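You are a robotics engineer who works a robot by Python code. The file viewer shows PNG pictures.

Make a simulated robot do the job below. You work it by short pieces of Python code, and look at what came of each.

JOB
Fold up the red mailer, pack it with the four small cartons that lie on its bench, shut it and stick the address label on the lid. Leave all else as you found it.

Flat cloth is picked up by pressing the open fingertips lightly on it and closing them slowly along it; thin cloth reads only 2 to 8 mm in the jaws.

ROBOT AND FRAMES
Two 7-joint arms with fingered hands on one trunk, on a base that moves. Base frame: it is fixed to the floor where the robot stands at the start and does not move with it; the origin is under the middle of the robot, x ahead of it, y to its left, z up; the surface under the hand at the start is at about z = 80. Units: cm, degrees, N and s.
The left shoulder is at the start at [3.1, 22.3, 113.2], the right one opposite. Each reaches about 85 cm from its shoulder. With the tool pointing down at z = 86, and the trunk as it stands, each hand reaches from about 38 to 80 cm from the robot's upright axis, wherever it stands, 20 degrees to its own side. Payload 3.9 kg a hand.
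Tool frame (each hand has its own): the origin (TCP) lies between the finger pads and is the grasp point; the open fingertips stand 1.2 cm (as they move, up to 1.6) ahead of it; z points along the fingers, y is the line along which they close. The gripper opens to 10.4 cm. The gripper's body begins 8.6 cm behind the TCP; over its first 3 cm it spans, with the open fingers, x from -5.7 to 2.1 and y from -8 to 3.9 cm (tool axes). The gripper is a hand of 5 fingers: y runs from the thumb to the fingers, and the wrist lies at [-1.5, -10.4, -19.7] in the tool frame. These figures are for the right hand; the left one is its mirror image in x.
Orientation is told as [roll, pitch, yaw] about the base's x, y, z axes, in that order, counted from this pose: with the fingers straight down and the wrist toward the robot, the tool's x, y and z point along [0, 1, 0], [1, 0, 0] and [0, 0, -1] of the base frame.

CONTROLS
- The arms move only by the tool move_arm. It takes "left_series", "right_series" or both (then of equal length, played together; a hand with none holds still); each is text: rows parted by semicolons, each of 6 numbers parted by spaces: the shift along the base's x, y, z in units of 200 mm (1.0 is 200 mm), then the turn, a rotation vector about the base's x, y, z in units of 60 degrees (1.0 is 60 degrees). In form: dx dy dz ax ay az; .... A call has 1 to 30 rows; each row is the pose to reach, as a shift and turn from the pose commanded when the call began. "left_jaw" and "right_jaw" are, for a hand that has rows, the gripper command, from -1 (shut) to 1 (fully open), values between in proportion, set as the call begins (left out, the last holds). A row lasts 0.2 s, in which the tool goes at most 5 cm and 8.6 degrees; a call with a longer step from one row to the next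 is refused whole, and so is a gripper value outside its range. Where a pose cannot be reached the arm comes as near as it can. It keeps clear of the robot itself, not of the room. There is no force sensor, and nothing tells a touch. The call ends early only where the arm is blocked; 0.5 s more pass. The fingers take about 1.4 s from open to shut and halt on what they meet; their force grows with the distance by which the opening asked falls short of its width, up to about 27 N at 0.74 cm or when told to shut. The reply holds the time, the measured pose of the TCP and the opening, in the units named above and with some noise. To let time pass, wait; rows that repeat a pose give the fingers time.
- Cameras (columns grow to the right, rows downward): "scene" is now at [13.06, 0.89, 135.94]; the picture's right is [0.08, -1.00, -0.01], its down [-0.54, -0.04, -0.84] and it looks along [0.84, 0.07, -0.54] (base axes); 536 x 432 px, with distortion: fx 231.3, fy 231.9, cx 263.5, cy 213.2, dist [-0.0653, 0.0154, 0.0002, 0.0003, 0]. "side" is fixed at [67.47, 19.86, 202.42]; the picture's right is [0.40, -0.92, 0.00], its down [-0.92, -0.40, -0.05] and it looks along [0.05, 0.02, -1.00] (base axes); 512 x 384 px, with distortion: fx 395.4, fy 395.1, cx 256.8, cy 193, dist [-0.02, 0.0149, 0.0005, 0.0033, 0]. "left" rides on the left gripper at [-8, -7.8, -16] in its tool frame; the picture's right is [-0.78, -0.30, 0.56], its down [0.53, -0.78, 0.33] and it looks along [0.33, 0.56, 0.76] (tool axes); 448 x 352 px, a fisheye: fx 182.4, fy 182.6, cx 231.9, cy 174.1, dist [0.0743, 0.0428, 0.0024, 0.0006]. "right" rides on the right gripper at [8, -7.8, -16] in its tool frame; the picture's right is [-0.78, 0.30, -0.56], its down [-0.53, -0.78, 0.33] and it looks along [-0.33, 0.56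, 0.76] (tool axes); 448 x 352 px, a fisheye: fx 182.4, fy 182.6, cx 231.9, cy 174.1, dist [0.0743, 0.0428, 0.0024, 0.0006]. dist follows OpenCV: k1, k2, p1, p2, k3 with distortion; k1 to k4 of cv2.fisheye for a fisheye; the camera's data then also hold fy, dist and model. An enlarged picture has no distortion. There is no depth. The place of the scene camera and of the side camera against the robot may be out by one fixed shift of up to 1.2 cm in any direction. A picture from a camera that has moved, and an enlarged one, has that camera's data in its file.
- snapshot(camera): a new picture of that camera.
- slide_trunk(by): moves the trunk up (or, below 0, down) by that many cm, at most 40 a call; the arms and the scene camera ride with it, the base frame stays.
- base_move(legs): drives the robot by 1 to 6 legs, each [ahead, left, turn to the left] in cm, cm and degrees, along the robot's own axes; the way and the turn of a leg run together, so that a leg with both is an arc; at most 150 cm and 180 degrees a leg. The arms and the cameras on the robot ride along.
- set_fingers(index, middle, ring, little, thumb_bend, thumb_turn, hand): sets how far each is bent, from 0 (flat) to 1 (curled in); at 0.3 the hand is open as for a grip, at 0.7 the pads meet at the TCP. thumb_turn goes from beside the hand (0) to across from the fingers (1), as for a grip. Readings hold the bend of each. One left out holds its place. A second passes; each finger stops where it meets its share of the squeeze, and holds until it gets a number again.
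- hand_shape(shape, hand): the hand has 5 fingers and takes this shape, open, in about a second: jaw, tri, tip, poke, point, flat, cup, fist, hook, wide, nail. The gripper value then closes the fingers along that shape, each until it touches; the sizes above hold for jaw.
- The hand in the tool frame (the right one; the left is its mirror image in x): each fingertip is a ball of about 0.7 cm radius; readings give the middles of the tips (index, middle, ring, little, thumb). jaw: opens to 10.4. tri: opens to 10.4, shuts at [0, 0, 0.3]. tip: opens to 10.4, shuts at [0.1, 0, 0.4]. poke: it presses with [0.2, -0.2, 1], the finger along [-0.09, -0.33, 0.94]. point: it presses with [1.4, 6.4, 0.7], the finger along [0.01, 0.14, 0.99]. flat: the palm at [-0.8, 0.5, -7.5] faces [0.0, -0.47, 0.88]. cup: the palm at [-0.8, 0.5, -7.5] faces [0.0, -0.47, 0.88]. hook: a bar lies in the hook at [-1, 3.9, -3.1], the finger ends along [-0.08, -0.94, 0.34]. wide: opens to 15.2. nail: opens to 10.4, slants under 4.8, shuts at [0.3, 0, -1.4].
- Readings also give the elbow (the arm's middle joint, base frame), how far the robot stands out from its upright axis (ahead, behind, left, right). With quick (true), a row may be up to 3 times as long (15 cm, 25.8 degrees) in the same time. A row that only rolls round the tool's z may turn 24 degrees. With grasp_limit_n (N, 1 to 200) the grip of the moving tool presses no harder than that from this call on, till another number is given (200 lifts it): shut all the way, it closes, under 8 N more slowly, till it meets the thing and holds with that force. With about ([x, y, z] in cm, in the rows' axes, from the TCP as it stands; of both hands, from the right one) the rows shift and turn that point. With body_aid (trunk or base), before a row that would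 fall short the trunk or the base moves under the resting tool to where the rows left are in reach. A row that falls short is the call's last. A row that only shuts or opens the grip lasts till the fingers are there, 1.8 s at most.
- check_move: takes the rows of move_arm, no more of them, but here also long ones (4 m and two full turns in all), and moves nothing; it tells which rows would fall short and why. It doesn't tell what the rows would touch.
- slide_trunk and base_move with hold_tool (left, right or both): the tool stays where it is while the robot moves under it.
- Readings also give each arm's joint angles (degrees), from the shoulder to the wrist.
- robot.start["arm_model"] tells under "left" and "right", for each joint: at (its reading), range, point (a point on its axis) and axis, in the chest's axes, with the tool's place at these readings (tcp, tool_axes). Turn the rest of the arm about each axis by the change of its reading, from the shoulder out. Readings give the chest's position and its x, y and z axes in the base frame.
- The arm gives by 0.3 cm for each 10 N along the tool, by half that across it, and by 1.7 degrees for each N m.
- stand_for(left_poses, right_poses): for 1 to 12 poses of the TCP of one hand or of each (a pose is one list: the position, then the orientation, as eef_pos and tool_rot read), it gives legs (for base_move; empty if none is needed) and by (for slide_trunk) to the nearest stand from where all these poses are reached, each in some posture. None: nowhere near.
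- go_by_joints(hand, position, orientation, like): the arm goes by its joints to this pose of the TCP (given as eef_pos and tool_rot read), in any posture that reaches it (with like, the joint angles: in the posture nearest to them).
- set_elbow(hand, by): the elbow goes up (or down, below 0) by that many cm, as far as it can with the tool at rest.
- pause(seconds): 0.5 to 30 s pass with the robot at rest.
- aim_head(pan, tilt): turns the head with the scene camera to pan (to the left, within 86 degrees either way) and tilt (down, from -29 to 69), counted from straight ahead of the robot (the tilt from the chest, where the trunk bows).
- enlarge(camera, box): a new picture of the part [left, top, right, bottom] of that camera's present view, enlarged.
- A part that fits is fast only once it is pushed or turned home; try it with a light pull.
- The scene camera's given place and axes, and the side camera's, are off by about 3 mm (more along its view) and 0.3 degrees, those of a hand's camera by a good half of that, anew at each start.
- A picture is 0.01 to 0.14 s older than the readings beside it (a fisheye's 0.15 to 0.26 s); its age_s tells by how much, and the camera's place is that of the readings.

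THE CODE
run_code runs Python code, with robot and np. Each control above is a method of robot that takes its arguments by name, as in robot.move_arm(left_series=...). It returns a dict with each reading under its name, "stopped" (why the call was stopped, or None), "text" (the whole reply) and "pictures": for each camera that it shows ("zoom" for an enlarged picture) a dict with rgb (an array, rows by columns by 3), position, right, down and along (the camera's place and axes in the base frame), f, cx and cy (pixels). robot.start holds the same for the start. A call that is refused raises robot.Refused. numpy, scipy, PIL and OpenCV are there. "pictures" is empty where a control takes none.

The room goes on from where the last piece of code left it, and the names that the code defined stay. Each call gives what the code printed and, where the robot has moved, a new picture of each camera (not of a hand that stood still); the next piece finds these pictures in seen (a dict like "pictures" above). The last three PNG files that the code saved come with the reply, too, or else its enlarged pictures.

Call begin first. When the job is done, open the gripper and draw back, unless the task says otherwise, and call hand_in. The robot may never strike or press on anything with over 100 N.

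Request:
begin()

```text
The code runs in /workdir/runs/start0.
time: 0.0
left_eef_pos: [42.82, 23.78, 108.36]
left_tool_rot: [0.0, 0.2, -0.1]
left_finger_gap: 10.39
left_shape: jaw
left_bend: [0.3, 0.3, 0.3, 0.3, 0.3, 0.97]
left_fingertips: [[-0.59, 5.86, 0.31], [1.02, 5.9, 0.41], [2.85, 5.94, 0.03], [4.33, 5.67, -1.9], [-0.03, -5.95, 0.22]]
left_joint angles: [75.4, 48.4, -32.8, 124.7, 65.6, -115.2, 52.8]
left_elbow: [25.11, 46.18, 107.53]
right_eef_pos: [56.45, -20.64, 105.1]
right_tool_rot: [0.0, 0.1, 0.0]
right_finger_gap: 10.36
right_shape: jaw
right_bend: [0.3, 0.3, 0.3, 0.3, 0.3, 0.97]
right_fingertips: [[0.59, 5.83, 0.3], [-1.05, 5.84, 0.42], [-2.76, 5.84, -0.07], [-4.26, 5.63, -1.94], [0.01, -5.91, 0.27]]
right_joint angles: [65.9, 18.8, -19.2, 98.5, 27.2, -115.0, 23.1]
right_elbow: [31.76, -32.4, 100.25]
trunk travel left (down, up): [-24.9, 14.2]
robot x, y, heading: [0.05, 0.19, 0.1]
stands out: [63.9, 39.4, 54.0, 39.2]
chest position: [-0.71, 0.03, 113.52]
chest axes: [[0.9972, 0.0, -0.0745], [0.0, 1.0, -0.0003], [0.0745, 0.0003, 0.9972]]
head pan, tilt: [4.8, 28.4]
at 0 s; pictures: scene, right, left, side
```

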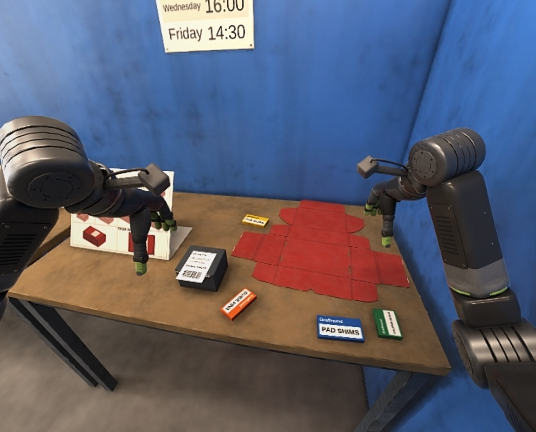

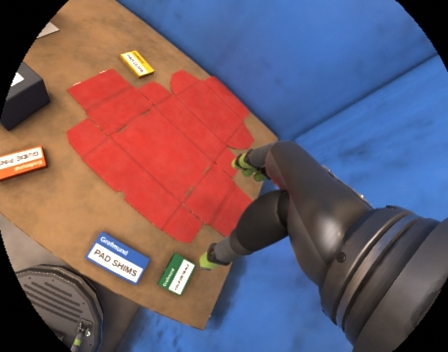

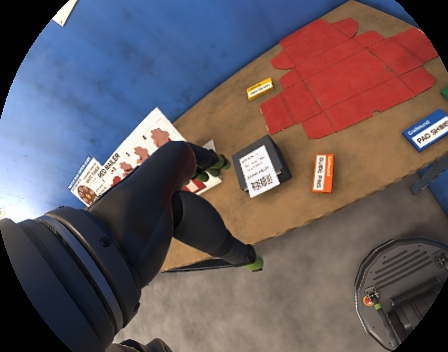

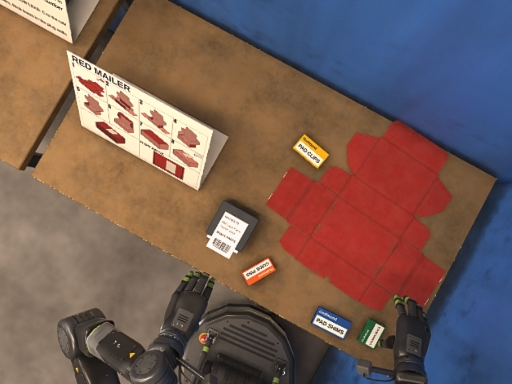

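```python
import time
from PIL import Image
print(robot.start.keys())
print(robot.start['arm_model'])
r=robot.enlarge(camera='side', box=[60,40,230,200])
Image.fromarray(r['pictures']['zoom']['rgb']).save('a.png')
print({k:v for k,v in r['pictures']['zoom'].items() if k!='rgb'}, r['pictures']['zoom']['rgb'].shape)
r=robot.enlarge(camera='side', box=[250,110,470,330])
Image.fromarray(r['pictures']['zoom']['rgb']).save('b.png')
r=robot.enlarge(camera='scene', box=[220,180,430,350])
Image.fromarray(r['pictures']['zoom']['rgb']).save('c.png')
```

```text
dict_keys(['stopped', 'text', 'time', 'left_eef_pos', 'left_tool_rot', 'left_finger_gap', 'left_shape', 'left_bend', 'left_fingertips', 'left_joint angles', 'left_elbow', 'right_eef_pos', 'right_tool_rot', 'right_finger_gap', 'right_shape', 'right_bend', 'right_fingertips', 'right_joint angles', 'right_elbow', 'trunk travel left (down, up)', 'robot x, y, heading', 'stands out', 'chest position', 'chest axes', 'head pan, tilt', 'pictures', 'arm_model'])
{'left': {'at': [75.42, 48.38, -32.82, 124.66, 65.61, -115.17, 52.85], 'range': [[-66.0, 170.0], [-23.0, 147.0], [-147.0, 147.0], [2.0, 144.0], [-164.0, 164.0], [-115.0, 115.0], [-172.0, 172.0]], 'point': [[3.92, 15.32, -0.08], [3.91, 22.27, -0.08], [10.23, 29.62, -1.71], [26.18, 46.05, -4.11], [29.19, 39.89, 3.01], [31.87, 25.05, 16.99], [35.5, 25.05, 12.86]], 'axis': [[0.0, -1.0, -0.0003], [0.251, -0.0003, 0.968], [-0.6429, -0.7477, 0.1665], [0.4722, -0.5579, -0.6825], [-0.1305, 0.7215, -0.6801], [-0.599, -0.6039, -0.5258], [-0.6596, -0.0002, 0.7516]], 'slides': [False, False, False, False, False, False, False], 'tcp': [43.75, 23.56, -1.9], 'tool_axes': [[-0.0002, 1.0, 0.0002], [0.9972, 0.0001, 0.0744], [0.0744, 0.0002, -0.9972]]}, 'right': {'at': [65.95, 18.83, -19.21, 98.48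, 27.22, -115.0, 23.12], 'range': [[-66.0, 170.0], [-23.0, 147.0], [-147.0, 147.0], [2.0, 144.0], [-164.0, 164.0], [-115.0, 115.0], [-172.0, 172.0]], 'point': [[3.92, -15.38, -0.09], [3.92, -22.34, -0.09], [12.41, -25.51, -3.87], [33.2, -32.28, -11.07], [38.43, -29.39, -3.19], [45.59, -22.08, 14.64], [49.22, -22.08, 10.5]], 'axis': [[0.0, -1.0, -0.0003], [-0.4068, 0.0002, -0.9135], [0.8646, -0.3227, -0.3852], [-0.1446, -0.8939, 0.4244], [0.3484, 0.3554, 0.8673], [0.2951, -0.9199, 0.2584], [0.6591, 0.0002, -0.7521]], 'slides': [False, False, False, False, False, False, False], 'tcp': [57.46, -20.58, -4.26], 'tool_axes': [[0.0003, 1.0, 0.0005], [0.9973, -0.0003, 0.0738], [0.0738, 0.0004, -0.9973]]}}
{'position': array([ 67.47,  19.86, 202.42]), 'right': array([ 0.3982, -0.9173,  0.    ]), 'down': array([-0.916 , -0.3976, -0.0533]), 'along': array([ 0.0489,  0.0212, -0.9986]), 'f': 939.2, 'cx': 524.3, 'cy': 367.2, 'age_s': 0.029} (384, 512, 3)
at 0 s; pictures: a.png, b.png, c.png
```

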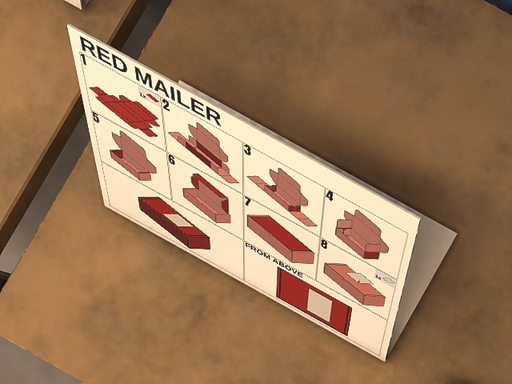

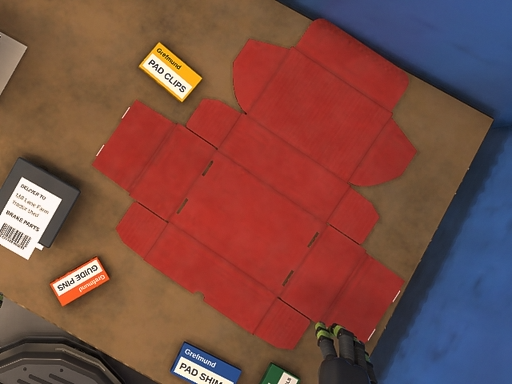

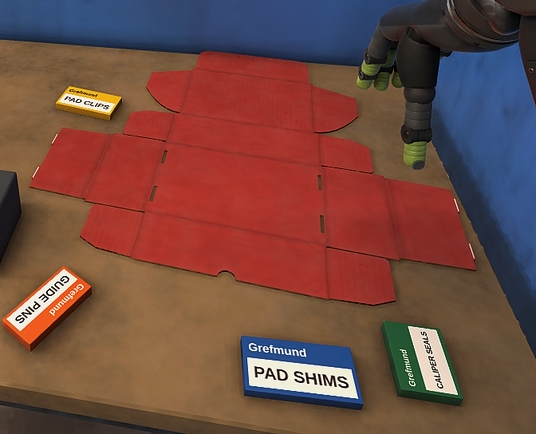

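```python
def Z(cam, box, name=None):
    r=robot.enlarge(camera=cam, box=[int(round(b)) for b in box])
    p=r['pictures']['zoom']
    if name: Image.fromarray(p['rgb']).save(name)
    return p
Z('side',[70,65,155,129],'a.png')
Z('side',[130,95,215,159],'b.png')
Z('side',[90,115,200,190],'c.png')
```

```text
at 0 s; pictures: a.png, b.png, c.png
```

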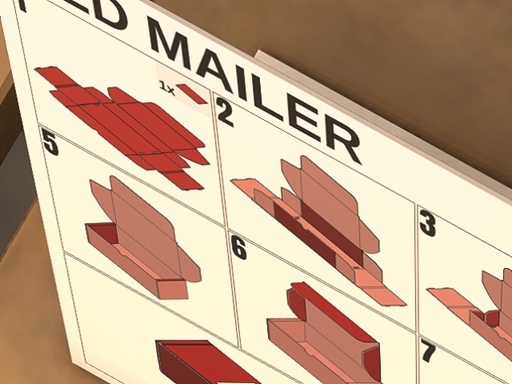

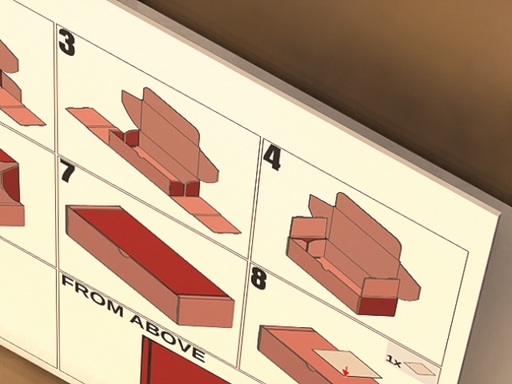

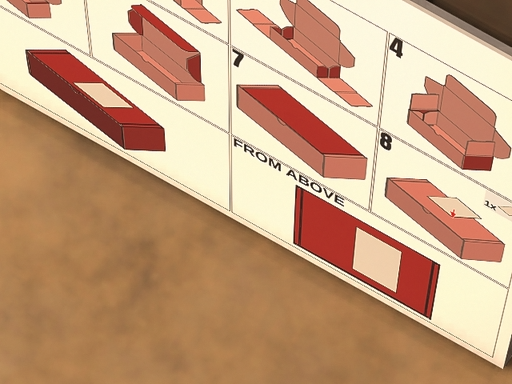

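```python
import cv2
p=Z('side',[60,45,225,195])
print(p['rgb'].shape, p['f'],p['cx'],p['cy'])
r=robot.aim_head(pan=25,tilt=35)
print(r['text'])
Z('scene',[130,130,330,290],'a.png')
```

```text
(384, 512, 3) 1002.0 548.5 378.9
time: 1.2
left_eef_pos: [42.8, 23.81, 108.41]
left_tool_rot: [0.0, 0.2, -0.1]
left_finger_gap: 10.39
left_shape: jaw
left_bend: [0.3, 0.3, 0.3, 0.3, 0.3, 0.97]
left_fingertips: [[-0.59, 5.86, 0.31], [1.02, 5.9, 0.41], [2.85, 5.94, 0.03], [4.33, 5.67, -1.9], [-0.03, -5.95, 0.22]]
left_joint angles: [75.5, 48.4, -32.8, 124.6, 65.7, -115.2, 52.8]
left_elbow: [25.11, 46.18, 107.53]
right_eef_pos: [56.43, -20.61, 105.15]
right_tool_rot: [0.0, 0.1, 0.0]
right_finger_gap: 10.36
right_shape: jaw
right_bend: [0.3, 0.3, 0.3, 0.3, 0.3, 0.97]
right_fingertips: [[0.59, 5.83, 0.3], [-1.05, 5.84, 0.42], [-2.76, 5.84, -0.07], [-4.26, 5.63, -1.94], [0.01, -5.91, 0.27]]
right_joint angles: [66.0, 18.8, -19.2, 98.5, 27.2, -115.1, 23.1]
right_elbow: [31.37, -32.06, 99.99]
trunk travel left (down, up): [-24.9, 14.2]
robot x, y, heading: [0.05, 0.19, 0.1]
stands out: [63.9, 39.4, 54.0, 39.2]
chest position: [-0.71, 0.03, 113.52]
chest axes: [[0.9972, 0.0, -0.0745], [0.0, 1.0, -0.0003], [0.0745, 0.0003, 0.9972]]
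head pan, tilt: [25.0, 35.0]
at 1 s; pictures: scene, side, a.png
```

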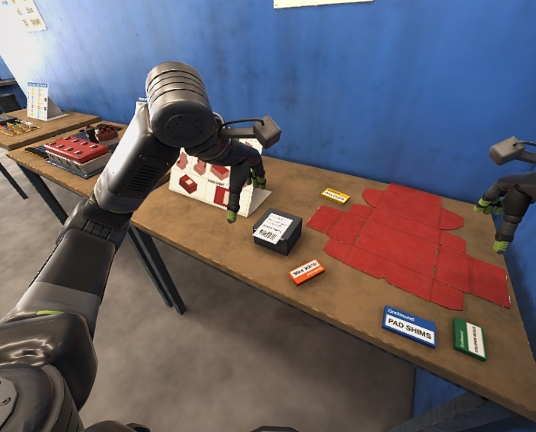

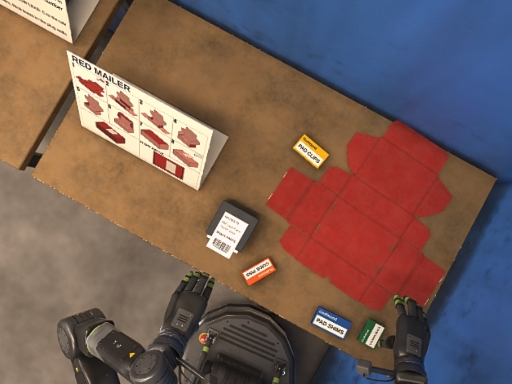

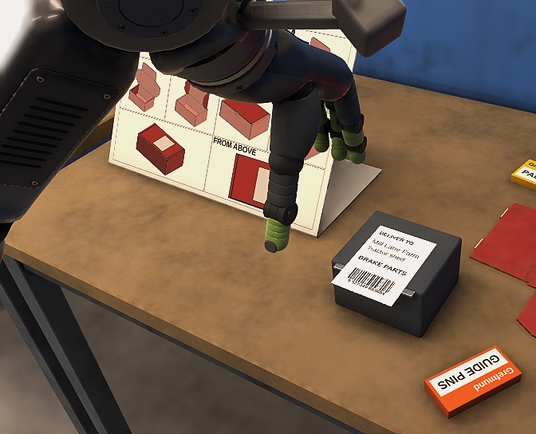

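```python
from scipy.spatial.transform import Rotation as Rot
np.set_printoptions(precision=2, suppress=True, linewidth=160)
def ray(p,u,v):
    if p.get('dist') is not None and len(p.get('dist'))>0:
        K=np.array([[p['f'],0,p['cx']],[0,p.get('fy',p['f']),p['cy']],[0,0,1.]])
        pt=np.array([[[u,v]]],float)
        if 'fish' in str(p.get('model','')):
            x,y=cv2.fisheye.undistortPoints(pt,K,np.array(p['dist'],float))[0,0]
        else:
            x,y=cv2.undistortPoints(pt,K,np.array(p['dist'],float))[0,0]
    else:
        x=(u-p['cx'])/p['f']; y=(v-p['cy'])/p['f']
    d=x*np.array(p['right'])+y*np.array(p['down'])+np.array(p['along'])
    return np.array(p['position'],float), d/np.linalg.norm(d)
def onz(p,u,v,z):
    o,d=ray(p,u,v); return o+d*(z-o[2])/d[2]
def proj(p,P):
    P=np.atleast_2d(np.array(P,float))-np.array(p['position'])
    C=np.stack([P@np.array(p['right']),P@np.array(p['down']),P@np.array(p['along'])],-1)
    x=C[:,0]/C[:,2]; y=C[:,1]/C[:,2]
    if p.get('dist') is not None and len(p.get('dist'))>0:
        k=p['dist']
        if 'fish' in str(p.get('model','')):
            r=np.hypot(C[:,0],C[:,1]); th=np.arctan2(r,C[:,2])
            td=th*(1+k[0]*th**2+k[1]*th**4+k[2]*th**6+k[3]*th**8)
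            x=C[:,0]/np.maximum(r,1e-9)*td; y=C[:,1]/np.maximum(r,1e-9)*td
        else:
            r2=x*x+y*y; s=1+k[0]*r2+k[1]*r2**2+k[4]*r2**3
            x,y=x*s+2*k[2]*x*y+k[3]*(r2+2*x*x), y*s+k[2]*(r2+2*y*y)+2*k[3]*x*y
        return np.stack([x*p['f']+p['cx'],y*p.get('fy',p['f'])+p['cy']],-1)
    return np.stack([x*p['f']+p['cx'],y*p['f']+p['cy']],-1)
def tri(obs):
    A=np.zeros((3,3));b=np.zeros(3);rs=[]
    for p,u,v in obs:
        o,d=ray(p,u,v);M=np.eye(3)-np.outer(d,d);A+=M;b+=M@o;rs.append((o,M))
    X=np.linalg.solve(A,b)
    return X,[round(float(np.linalg.norm(M@(X-o))),2) for o,M in rs]
print({k:v for k,v in seen['side'].items() if k!='rgb'})
print({k:v for k,v in robot.start['pictures']['left'].items() if k!='rgb'})
def topmap(pics,x0,x1,y0,y1,z,res=0.05,grid=5):
    # picture: up=+x, left=+y
    xs=np.arange(x1,x0,-res); ys=np.arange(y1,y0,-res)
    X,Y=np.meshgrid(xs,ys,indexing='ij')
    P=np.stack([X.ravel(),Y.ravel(),np.full(X.size,z)],-1)
    out=np.zeros(X.shape+(3,),np.uint8)
    for p in pics:
        uv=proj(p,P).reshape(X.shape+(2,)).astype(np.float32)
        h,w=p['rgb'].shape[:2]
        m=(uv[...,0]>=0)&(uv[...,0]<=w-1)&(uv[...,1]>=0)&(uv[...,1]<=h-1)
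        im=cv2.remap(np.ascontiguousarray(p['rgb']),uv[...,0],uv[...,1],cv2.INTER_CUBIC)
        out[m]=im[m]
    if grid:
        for x in np.arange(np.ceil(x0/grid)*grid,x1,grid):
            r=int(round((x1-x)/res)); 
            cv2.putText(out,'%g'%x,(2,r-2),cv2.FONT_HERSHEY_SIMPLEX,0.4,(255,255,0),1)
            for y in np.arange(np.ceil(y0/grid)*grid,y1,grid):
                c=int(round((y1-y)/res))
                cv2.drawMarker(out,(c,r),(0,255,255),cv2.MARKER_CROSS,7,1)
        for y in np.arange(np.ceil(y0/grid)*grid,y1,grid):
            c=int(round((y1-y)/res)); cv2.putText(out,'%g'%y,(c+2,12),cv2.FONT_HERSHEY_SIMPLEX,0.4,(255,255,0),1)
    return out
sp=[]
for u in range(190,500,100):
    for v in range(100,360,70):
        sp.append(Z('side',[u,v,min(u+110,512),min(v+82,384)]))
sp0=sp
m=topmap(sp,35,95,-50,35,80,res=0.07)
Image.fromarray(m).save('a.png')
```

```text
{'position': array([ 67.47,  19.86, 202.42]), 'right': array([ 0.4 , -0.92,  0.  ]), 'down': array([-0.92, -0.4 , -0.05]), 'along': array([ 0.05,  0.02, -1.  ]), 'f': 395.4, 'cx': 256.8, 'cy': 193.0, 'fy': 395.1, 'dist': array([-0.02,  0.01,  0.  ,  0.  ,  0.  ]), 'model': 'radial', 'age_s': 0.02}
{'position': array([ 34.99,  15.71, 124.45]), 'right': array([-0.3 , -0.78, -0.56]), 'down': array([-0.78,  0.54, -0.33]), 'along': array([ 0.55,  0.33, -0.76]), 'f': 182.4, 'cx': 231.9, 'cy': 174.1, 'fy': 182.6, 'dist': array([0.07, 0.04, 0.  , 0.  ]), 'model': 'fisheye', 'age_s': 0.212}
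at 1 s; pictures: a.png
```

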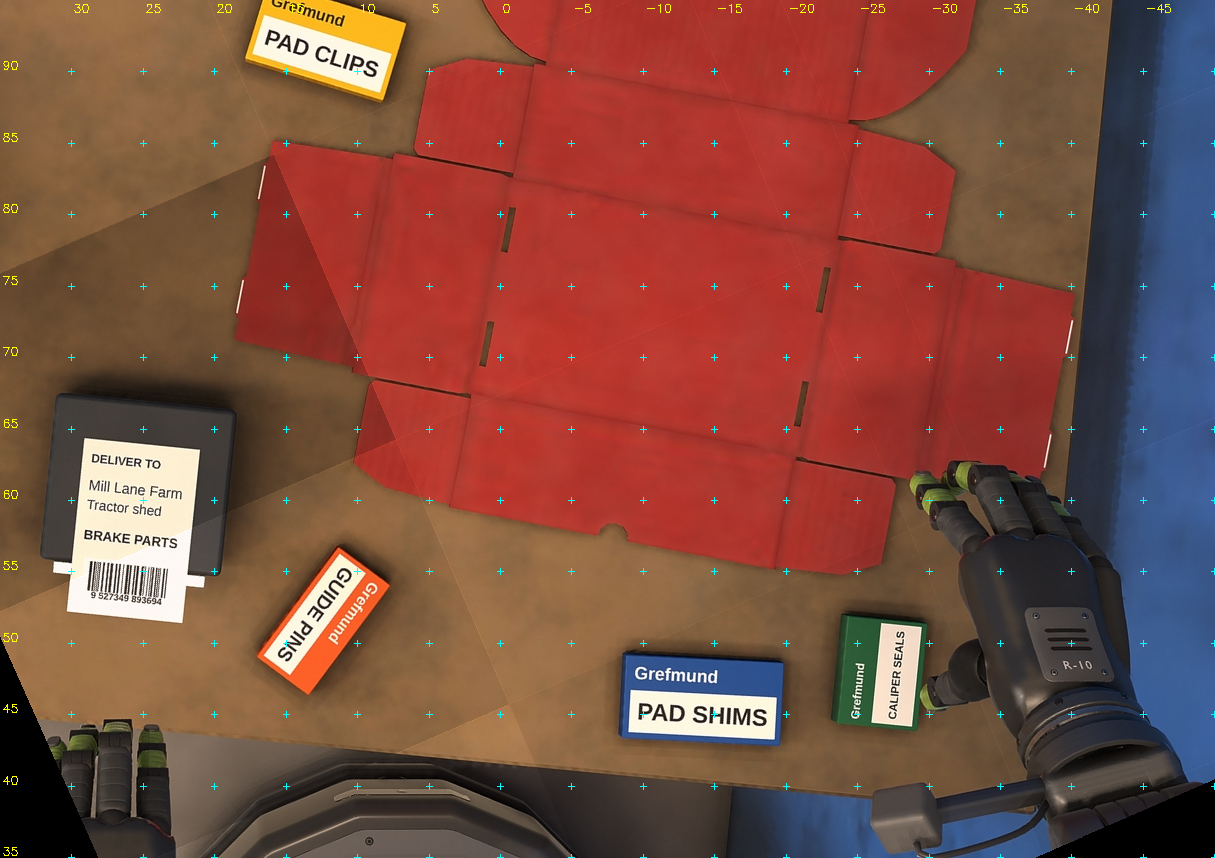

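```python
m=topmap(sp,38,120,-48,35,80,res=0.075)
Image.fromarray(m).save('a.png')
r=robot.aim_head(pan=-5,tilt=40)
hp=[]
for u in range(100,440,90):
    for v in range(110,330,70):
        hp.append(Z('scene',[u,v,min(u+100,536),min(v+80,432)]))
hp0=hp
m=topmap(hp,38,120,-48,35,80,res=0.075)
Image.fromarray(m).save('b.png')
```

```text
at 3 s; pictures: scene, side, a.png, b.png
```

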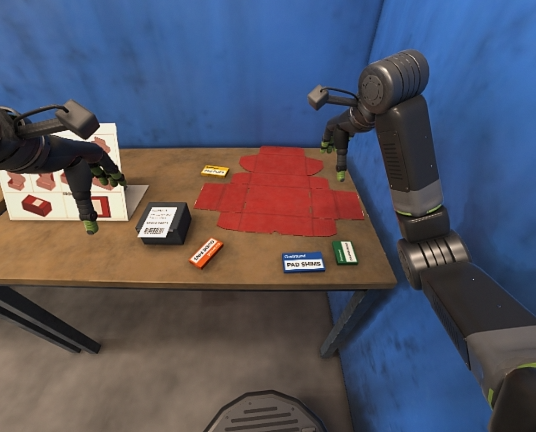

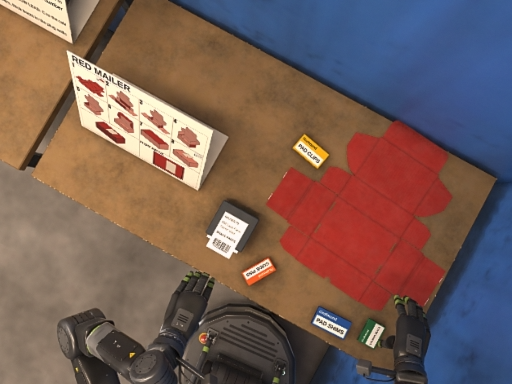

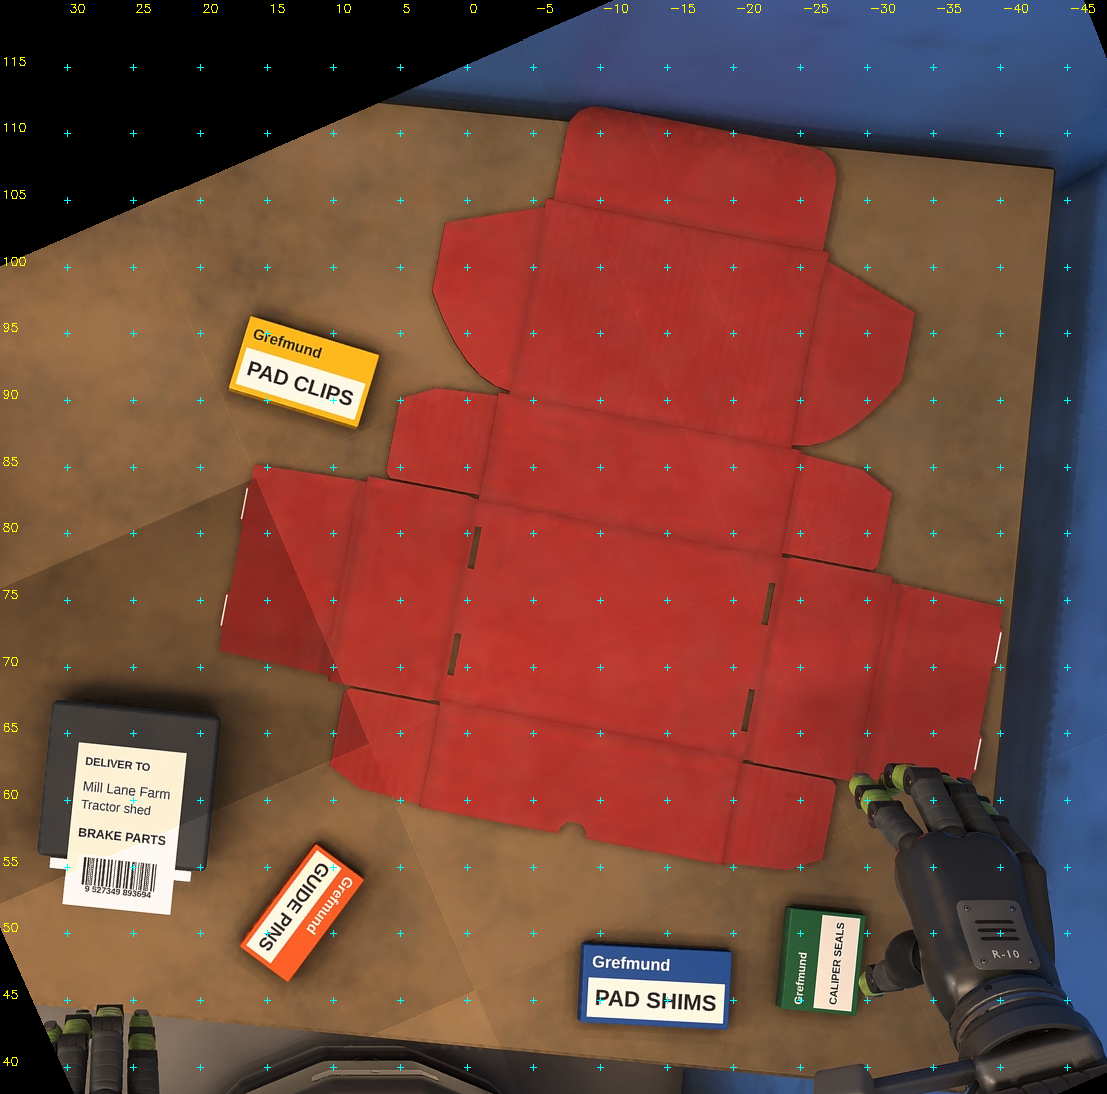

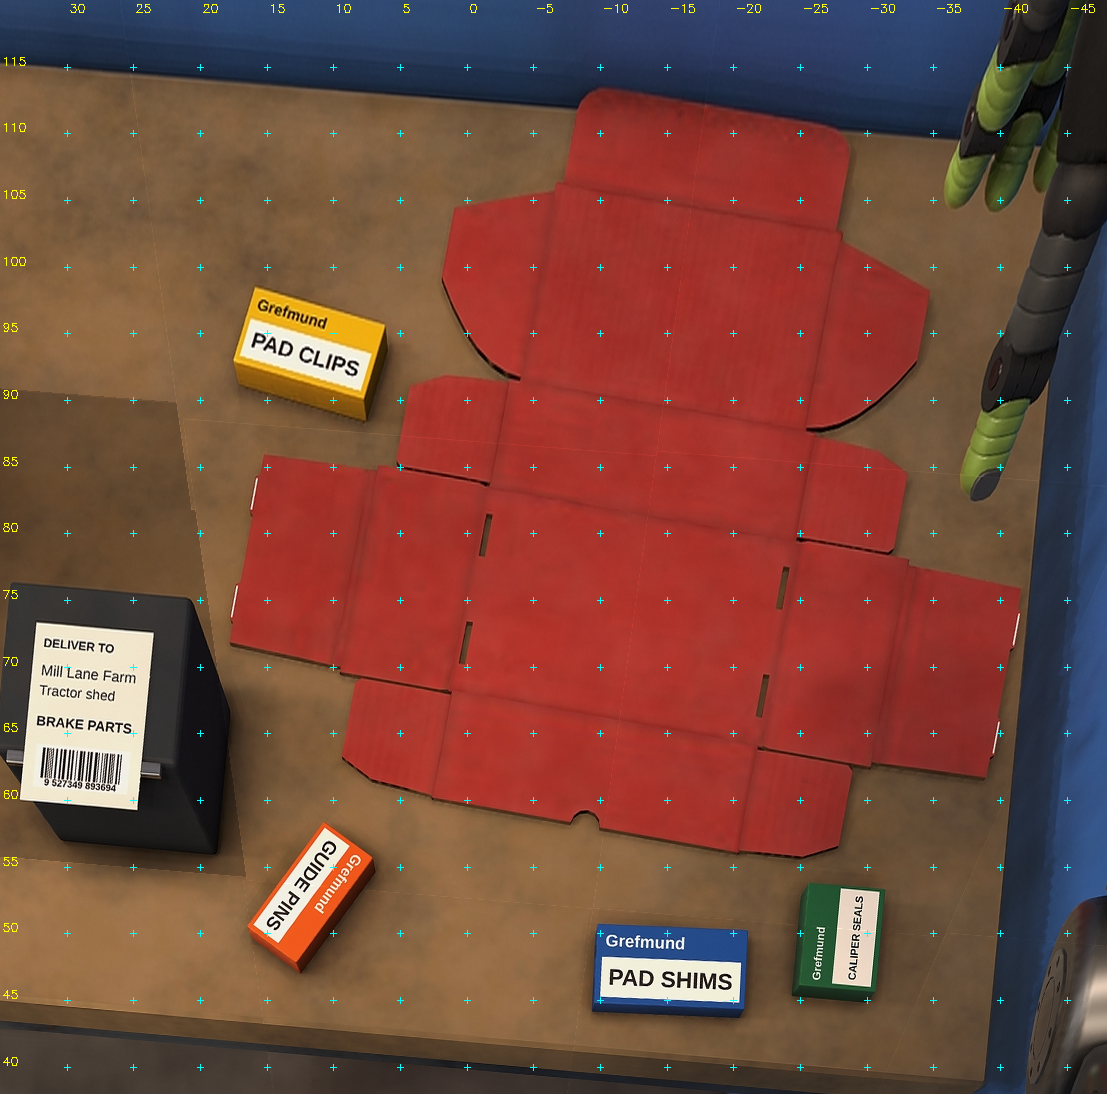

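```python
r=robot.aim_head(pan=-45,tilt=60)
pR=r['pictures']['scene']; Image.fromarray(pR['rgb']).resize((1072,864),Image.BICUBIC).save('a.png')
r=robot.aim_head(pan=45,tilt=60)
pL=r['pictures']['scene']; Image.fromarray(pL['rgb']).resize((1072,864),Image.BICUBIC).save('b.png')
r=robot.aim_head(pan=0,tilt=55)
pC=r['pictures']['scene']; Image.fromarray(pC['rgb']).resize((1072,864),Image.BICUBIC).save('c.png')
```

```text
Traceback (most recent call last):
  File "code6", line 2, in <module>
    pR=r['pictures']['scene']; Image.fromarray(pR['rgb']).resize((1072,864),Image.BICUBIC).save('a.png')
       ~~~~~~~~~~~~~^^^^^^^^^
KeyError: 'scene'
at 4 s; pictures: scene, side
```

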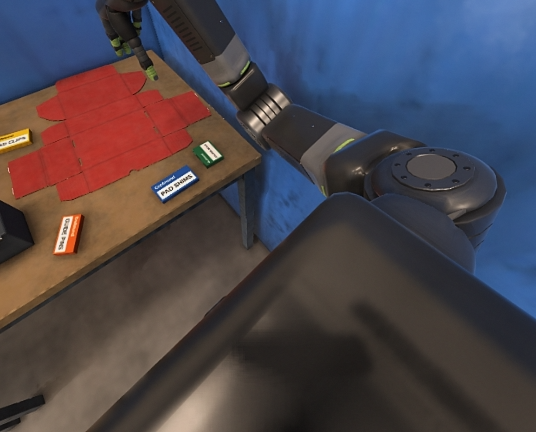

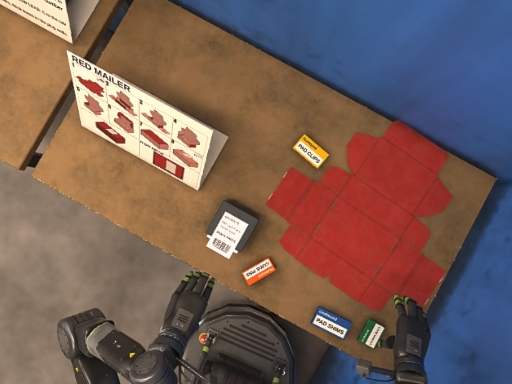

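```python
def S(cam): return robot.snapshot(camera=cam)['pictures'][cam]
def big(p,name,k=2):
    h,w=p['rgb'].shape[:2]; Image.fromarray(p['rgb']).resize((w*k,h*k),Image.BICUBIC).save(name)
pR=S('scene'); big(pR,'a.png')
robot.aim_head(pan=0,tilt=55)
pC=S('scene'); big(pC,'b.png')
pS=S('side'); big(pS,'c.png')
```

```text
at 6 s; pictures: scene, side, a.png, b.png, c.png
```

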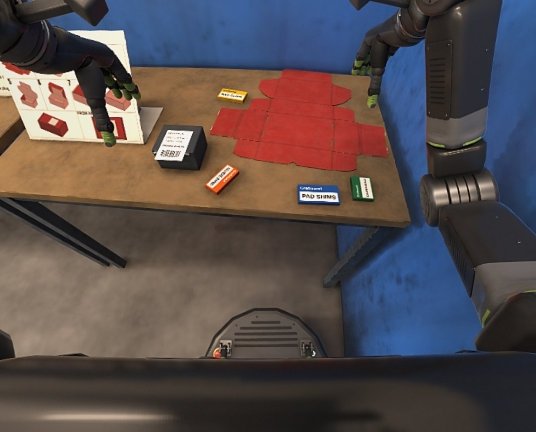

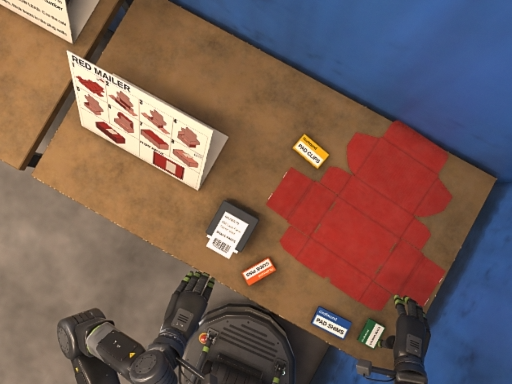

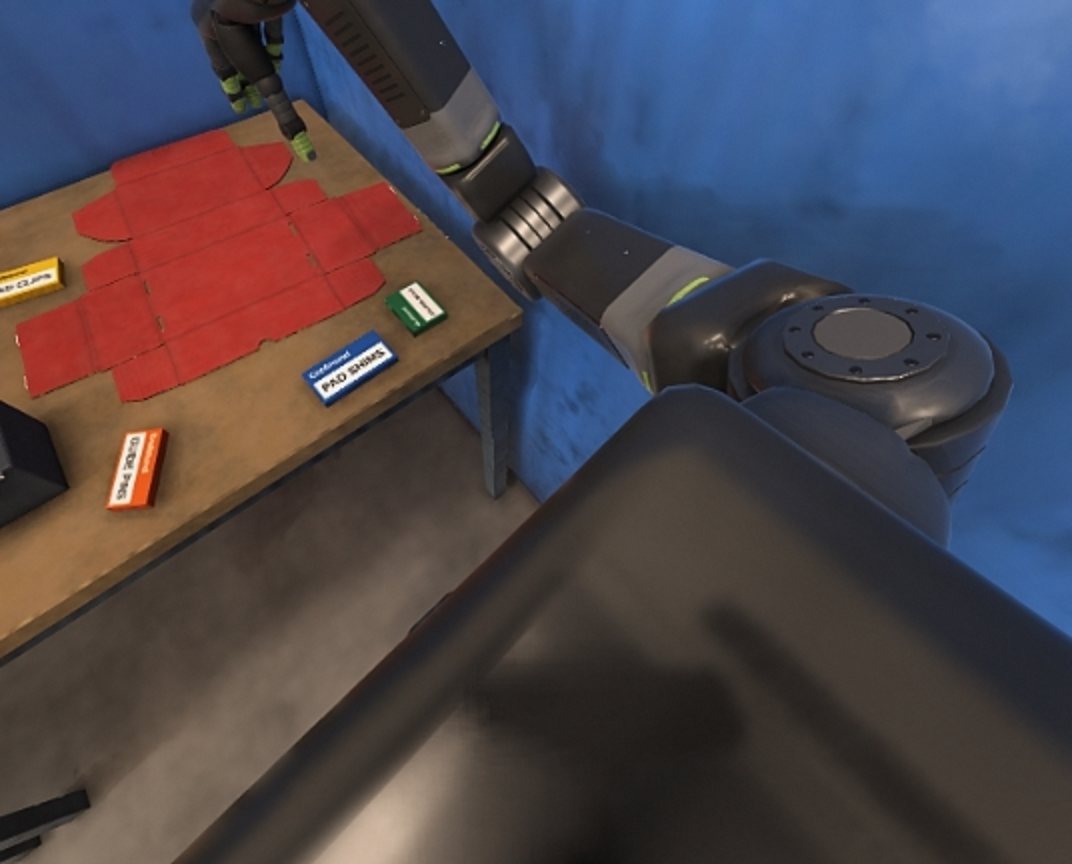

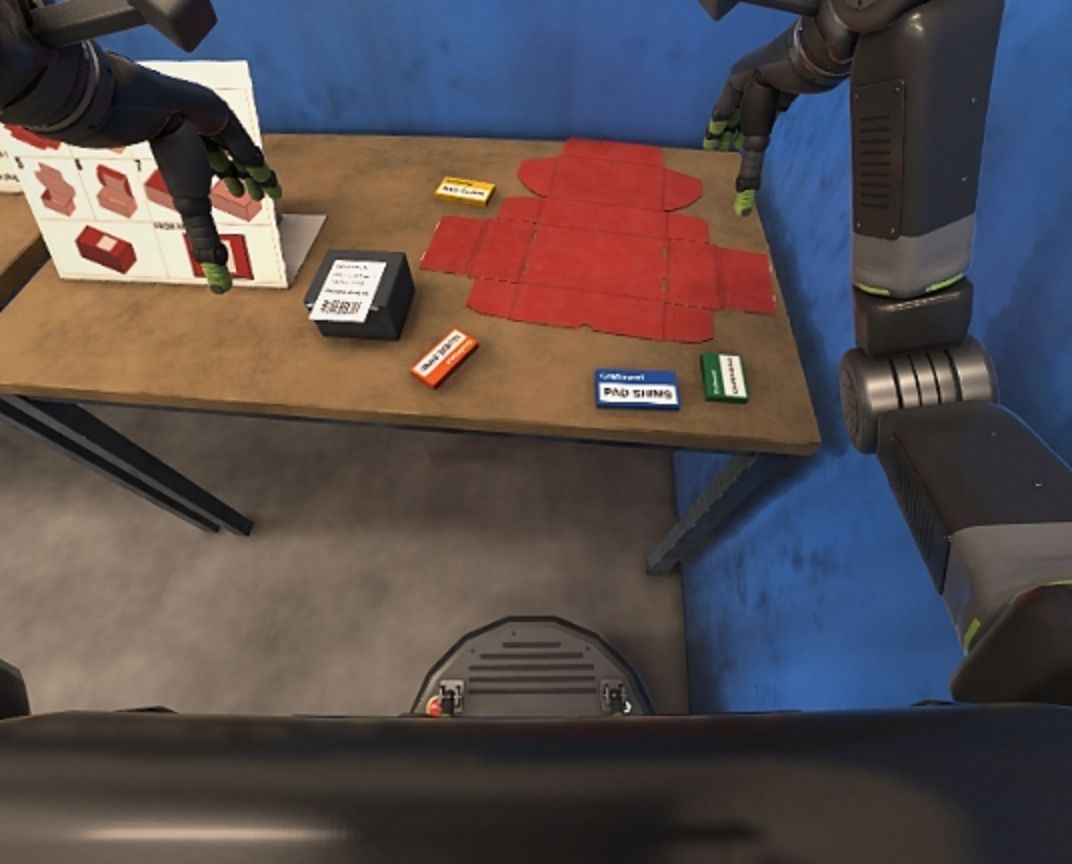

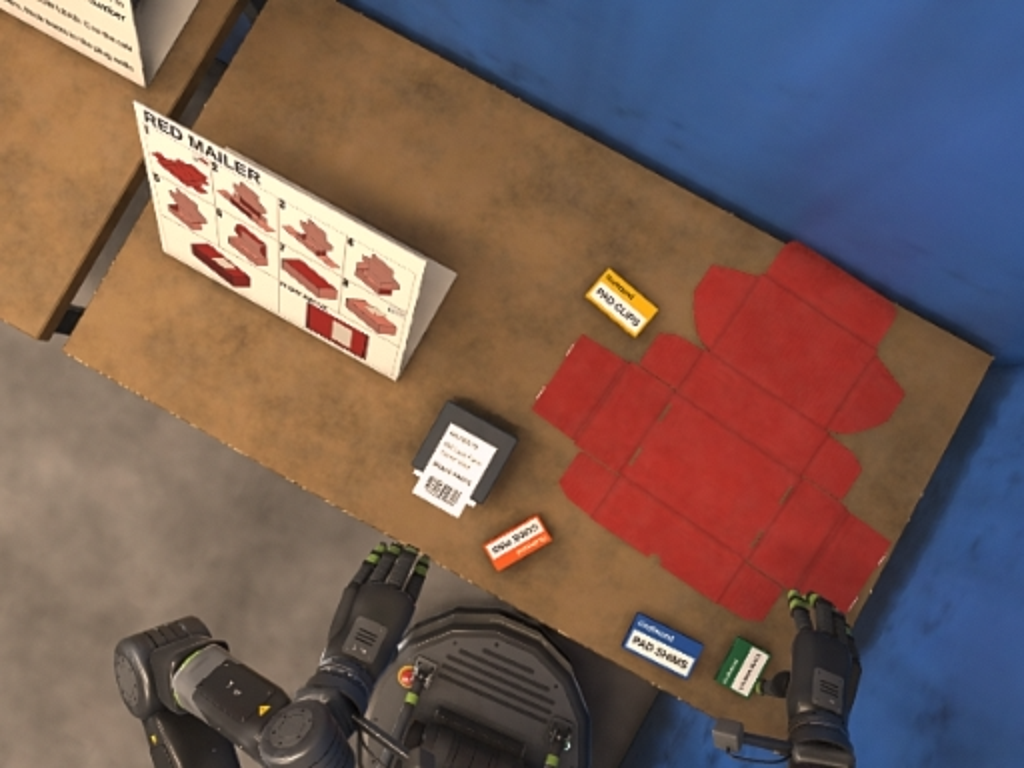

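```python
for u,v in [(672,452),(680,560),(689,705)]: print('wall foot',onz(pC,u/2,v/2,0))
for u,v in [(660,690),(625,765)]: print('wall foot side',onz(pS,u/2,v/2,0))
for u,v in [(820,443),(0,383),(741,152),(262,133)]: print('table',onz(pC,u/2,v/2,80))
for u,v in [(64,350),(995,357),(335,0)]: print('table side',onz(pS,u/2,v/2,80))
for u,v in [(648,574),(250,533)]: print('leg',onz(pC,u/2,v/2,0))
for u,v in [(397,381),(457,274),(163,252)]: print('card',onz(pS,u/2,v/2,80))
print(tri([(pS,428/2,257/2),(pC,247/2,60/2)]))
print('base front',tri([(pS,480/2,608/2),(pC,530/2,617/2)]))
```

```text
wall foot [ 79.31 -46.76   0.  ]
wall foot [ 44.57 -43.71   0.  ]
wall foot [  8.2  -40.41   0.  ]
wall foot side [ 21.71 -40.02   0.  ]
wall foot side [  1.15 -39.19   0.  ]
table [ 38.84 -38.26  80.  ]
table [48.73 78.1  80.  ]
table [108.91 -45.28  80.  ]
table [117.63  59.56  80.  ]
table side [50.55 89.51 80.  ]
table side [107.39 -44.28  80.  ]
table side [118.9   73.52  80.  ]
leg [ 40.72 -33.99   0.  ]
leg [51.9  82.72  0.  ]
card [66.97 39.39 80.  ]
card [86.04 37.58 80.  ]
card [70.85 81.64 80.  ]
(array([ 82.59,  37.77, 106.43]), [0.11, 0.11])
base front (array([26.5 ,  4.86, 15.64]), [5.57, 5.57])
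at 6 s; pictures: none, as the robot has not moved
```

```python
R0=np.array([[0,1,0],[1,0,0],[0,0,-1.]]).T
def rpy2R(rpy): return Rot.from_euler('xyz',rpy,degrees=True).as_matrix()@R0
def R2rpy(R): return Rot.from_matrix(R@R0.T).as_euler('xyz',degrees=True)
def Rx(a): return Rot.from_euler('x',a,degrees=True).as_matrix()
def Ry(a): return Rot.from_euler('y',a,degrees=True).as_matrix()
def Rz(a): return Rot.from_euler('z',a,degrees=True).as_matrix()
def Rax(ax,a):
    ax=np.array(ax,float); return Rot.from_rotvec(ax/np.linalg.norm(ax)*np.radians(a)).as_matrix()
ST={'last':None}
CMD={}
def upd(r):
    ST['last']=r; return r
def meas(h):
    r=ST['last']; return np.array(r[h+'_eef_pos'],float), rpy2R(r[h+'_tool_rot'])
def sync(h=None):
    for k in ([h] if h else ['left','right']): CMD[k]=meas(k)
def tips(h):
    p,R=meas(h); return p+np.array(ST['last'][h+'_fingertips'])@R.T
AM=robot.start['arm_model']
def fk(h,q,cp=None,ca=None):
    m=AM[h]; r=ST['last']
    cp=np.array(r['chest position']) if cp is None else cp
    ca=np.array(r['chest axes']).T if ca is None else ca
    R=np.eye(3);t=np.zeros(3);pts=[];axs=[]
    for i in range(7):
        p=R@np.array(m['point'][i])+t; a=R@np.array(m['axis'][i]); pts.append(p);axs.append(a)
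        Q=Rax(a,q[i]-m['at'][i]); R=Q@R; t=Q@(t-p)+p
    tcp=R@np.array(m['tcp'])+t; TR=R@np.array(m['tool_axes']).T
    return cp+ca@tcp, ca@TR, cp+np.array(pts)@ca.T, np.array(axs)@ca.T
def walld(P):
    P=np.atleast_2d(P); return (P[:,1]+39.5+0.092*P[:,0])*0.996
def status():
    r=ST['last']
    for h in ['left','right']:
        p,R=meas(h); s='%s pos %s rpy %s gap %.2f q %s elb %s'%(h,p,np.array(r[h+'_tool_rot']),r[h+'_finger_gap'],np.round(r[h+'_joint angles']).astype(int),np.round(r[h+'_elbow']))
        if h in CMD: s+=' err %s %.1fdeg'%(p-CMD[h][0],np.degrees(Rot.from_matrix(R@CMD[h][1].T).magnitude()))
        print(s)
    print('base',r['robot x, y, heading'],'chest',r['chest position'],'t',r['time'],'stopped',r['stopped'])
r=upd(robot.base_move(legs=[[0,16,0],[0,0,-5.3]]))
print(r['text'])
sync()
for h in ['left','right']:
    print(fk(h,r[h+'_joint angles'])[:3])
robot.aim_head(pan=0,tilt=40)
```

```text
time: 7.7
left_eef_pos: [44.81, 36.0, 108.41]
left_tool_rot: [0.0, 0.1, -5.4]
left_finger_gap: 10.39
left_shape: jaw
left_bend: [0.3, 0.3, 0.3, 0.3, 0.3, 0.97]
left_fingertips: [[-0.59, 5.86, 0.31], [1.02, 5.9, 0.41], [2.85, 5.94, 0.03], [4.33, 5.67, -1.9], [-0.03, -5.95, 0.22]]
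left_joint angles: [75.4, 48.4, -32.8, 124.7, 65.7, -115.2, 52.8]
left_elbow: [29.42, 60.15, 107.39]
right_eef_pos: [54.14, -9.14, 105.06]
right_tool_rot: [0.0, 0.2, -5.2]
right_finger_gap: 10.36
right_shape: jaw
right_bend: [0.3, 0.3, 0.3, 0.3, 0.3, 0.97]
right_fingertips: [[0.59, 5.83, 0.3], [-1.05, 5.84, 0.42], [-2.76, 5.84, -0.07], [-4.26, 5.63, -1.94], [0.01, -5.91, 0.27]]
right_joint angles: [66.0, 18.8, -19.2, 98.5, 27.2, -115.1, 23.1]
right_elbow: [28.52, -18.93, 100.21]
trunk travel left (down, up): [-24.9, 14.2]
robot x, y, heading: [0.12, 16.54, -5.6]
stands out: [63.9, 39.4, 54.0, 39.2]
chest position: [-0.84, 16.53, 113.62]
chest axes: [[0.9929, -0.0923, -0.0744], [0.0925, 0.9957, -0.0006], [0.0742, -0.0063, 0.9972]]
head pan, tilt: [0.1, 55.0]
(array([ 44.59,  35.97, 108.44]), array([[ 0.09,  1.  , -0.  ],
       [ 1.  , -0.09,  0.  ],
       [ 0.  , -0.  , -1.  ]]), array([[  4.46,  31.42, 113.24],
       [  5.1 ,  38.34, 113.24],
       [ 11.93,  45.09, 111.13],
       [ 29.1 ,  60.  , 107.54],
       [ 32.04,  53.54, 114.42],
       [ 34.36,  38.43, 128.17],
       [ 37.66,  38.12, 123.78]]))
(array([ 53.97,  -9.23, 105.15]), array([[ 0.09,  1.  , -0.  ],
       [ 1.  , -0.09, -0.  ],
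       [-0.  , -0.  , -1.  ]]), array([[  1.62,   0.85, 113.25],
       [  0.98,  -6.08, 113.25],
       [  8.84,  -9.99, 108.86],
       [ 28.33, -18.59, 100.15],
       [ 34.37, -16.24, 107.63],
       [ 43.45,  -9.74, 124.88],
       [ 46.75, -10.05, 120.48]]))
at 9 s; pictures: scene, right, left, side
```

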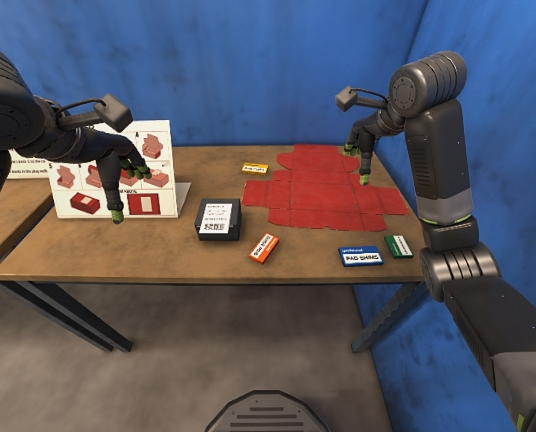

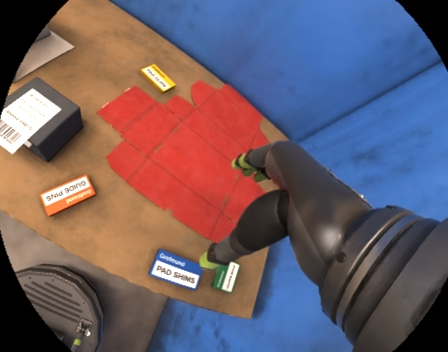

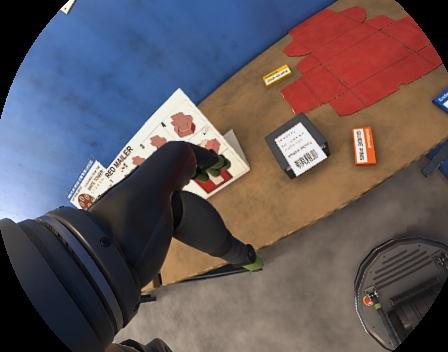

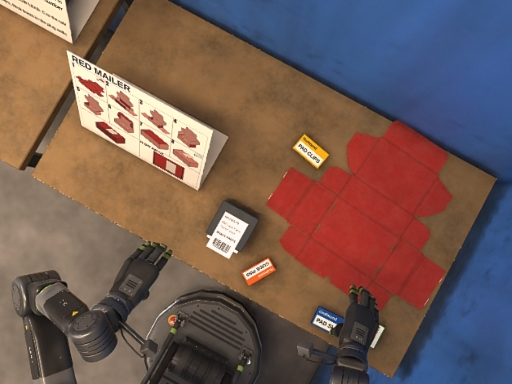

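```python
from scipy.spatial.transform import Slerp
def interp(a,b,t):
    d=Rot.from_matrix(b[1]@a[1].T).as_rotvec()
    return a[0]+(b[0]-a[0])*t, Rot.from_rotvec(d*t).as_matrix()@a[1]
def rowtxt(c,seq):
    return '; '.join(' '.join('%.5f'%x for x in np.r_[(p-c[0])/20, np.degrees(Rot.from_matrix(R@c[1].T).as_rotvec())/60]) for p,R in seq)
def dens(ways,step,dstep):
    hs=list(ways); n=max(len(ways[h]) for h in hs)
    out={h:[] for h in hs}; cur={h:CMD[h] for h in hs}
    for i in range(n):
        tg={}
        for h in hs:
            w=ways[h][min(i,len(ways[h])-1)]
            tg[h]=(np.array(w[0],float) if w[0] is not None else cur[h][0], w[1] if w[1] is not None else cur[h][1])
        k=1
        for h in hs:
            k=max(k,int(np.ceil(np.linalg.norm(tg[h][0]-cur[h][0])/step-1e-6)),int(np.ceil(np.degrees(Rot.from_matrix(tg[h][1]@cur[h][1].T).magnitude())/dstep-1e-6)))
        for j in range(1,k+1):
            for h in hs: out[h].append(interp(cur[h],tg[h],j/k))
        cur=tg
    return out
def go(left=None,right=None,step=3,dstep=6,lj=None,rj=None,quiet=False,**kw):
    ways={}
    if left is not None: ways['left']=left if isinstance(left,list) else [left]
    if right is not None: ways['right']=right if isinstance(right,list) else [right]
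    out=dens(ways,step,dstep); hs=list(out); n=len(out[hs[0]])
    for i in range(0,n,30):
        a=dict(kw)
        for h in hs: a[h+'_series']=rowtxt(CMD[h],out[h][i:i+30])
        if lj is not None and i==0: a['left_jaw']=lj
        if rj is not None and i==0: a['right_jaw']=rj
        r=upd(robot.move_arm(**a))
        for h in hs: CMD[h]=out[h][i:i+30][-1]
        bad=r['stopped'] is not None or any(np.linalg.norm(meas(h)[0]-CMD[h][0])>1.2 for h in hs)
        extra=[l for l in r['text'].split('\n') if ':' not in l or l.split(':')[0] not in r]
        if extra: print('NOTE',extra)
        if bad:
            print('STOPPED',r['stopped']); status()
            for h in hs: sync(h)
            raise RuntimeError('move stopped')
    if not quiet: status()
    return r
def chk(left=None,right=None):
    a={}
    if left is not None: a['left_series']=rowtxt(CMD['left'],left if isinstance(left,list) else [left])
    if right is not None: a['right_series']=rowtxt(CMD['right'],right if isinstance(right,list) else [right])
    return robot.check_move(**a)['text']
def rel(h,d,Q=None):
    p,R=CMD[h]; return (p+np.array(d,float), R if Q is None else Q@R)
print(chk(left=([42,15,98],rpy2R([0,0,-40]))))
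go(left=([42,15,98],rpy2R([0,0,-40])))
robot.aim_head(pan=35,tilt=32)
p=S('scene')
```

```text
every row is in reach
left fingertips at the last pose, as now bent (base frame): [[46.0, 10.8, 97.7], [47.1, 12.1, 97.6], [48.3, 13.3, 98.0], [49.0, 14.6, 99.9], [37.4, 18.8, 97.8]]
left pos [42.03 14.91 98.1 ] rpy [  0.    0.2 -39.8] gap 10.39 q [ 77  30 -62 122  58 -90  48] elb [ 35.  51. 106.] err [ 0.03 -0.09  0.1 ] 0.3deg
right pos [ 54.11  -9.26 105.1 ] rpy [ 0.   0.2 -5.2] gap 10.36 q [  66   19  -19   98   27 -115   23] elb [ 28. -18. 100.] err [-0.03 -0.12  0.04] 0.0deg
base [0.13, 16.53, -5.6] chest [-0.62, 16.55, 113.75] t 11.0 stopped None
at 12 s; pictures: scene, left, side
```

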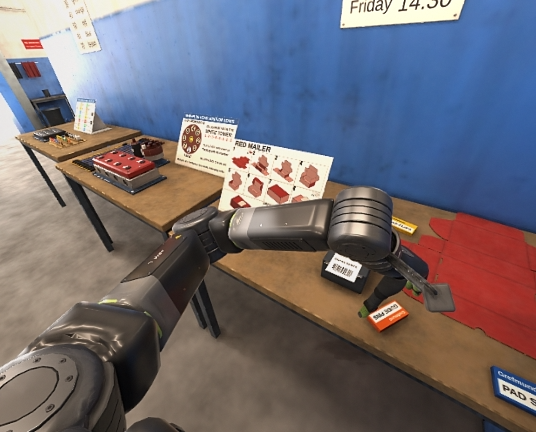

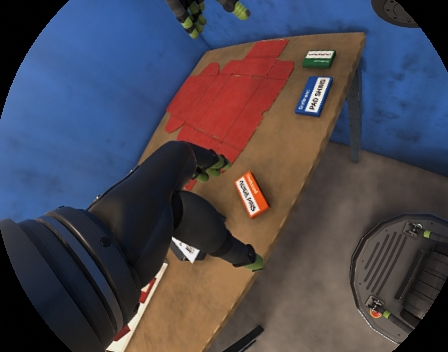

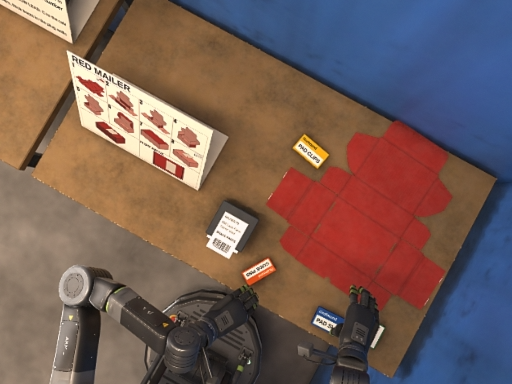

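```python
a=Z('scene',[222,145,282,193]); b=Z('scene',[275,152,335,200]); c=Z('scene',[218,168,278,216]); d=Z('scene',[268,175,328,223])
im=np.vstack([np.hstack([a['rgb'],b['rgb']]),np.hstack([c['rgb'],d['rgb']])])
Image.fromarray(im).save('a.png')
Z('left',[150,30,310,170],'b.png')
```

```text
at 12 s; pictures: a.png, b.png
```

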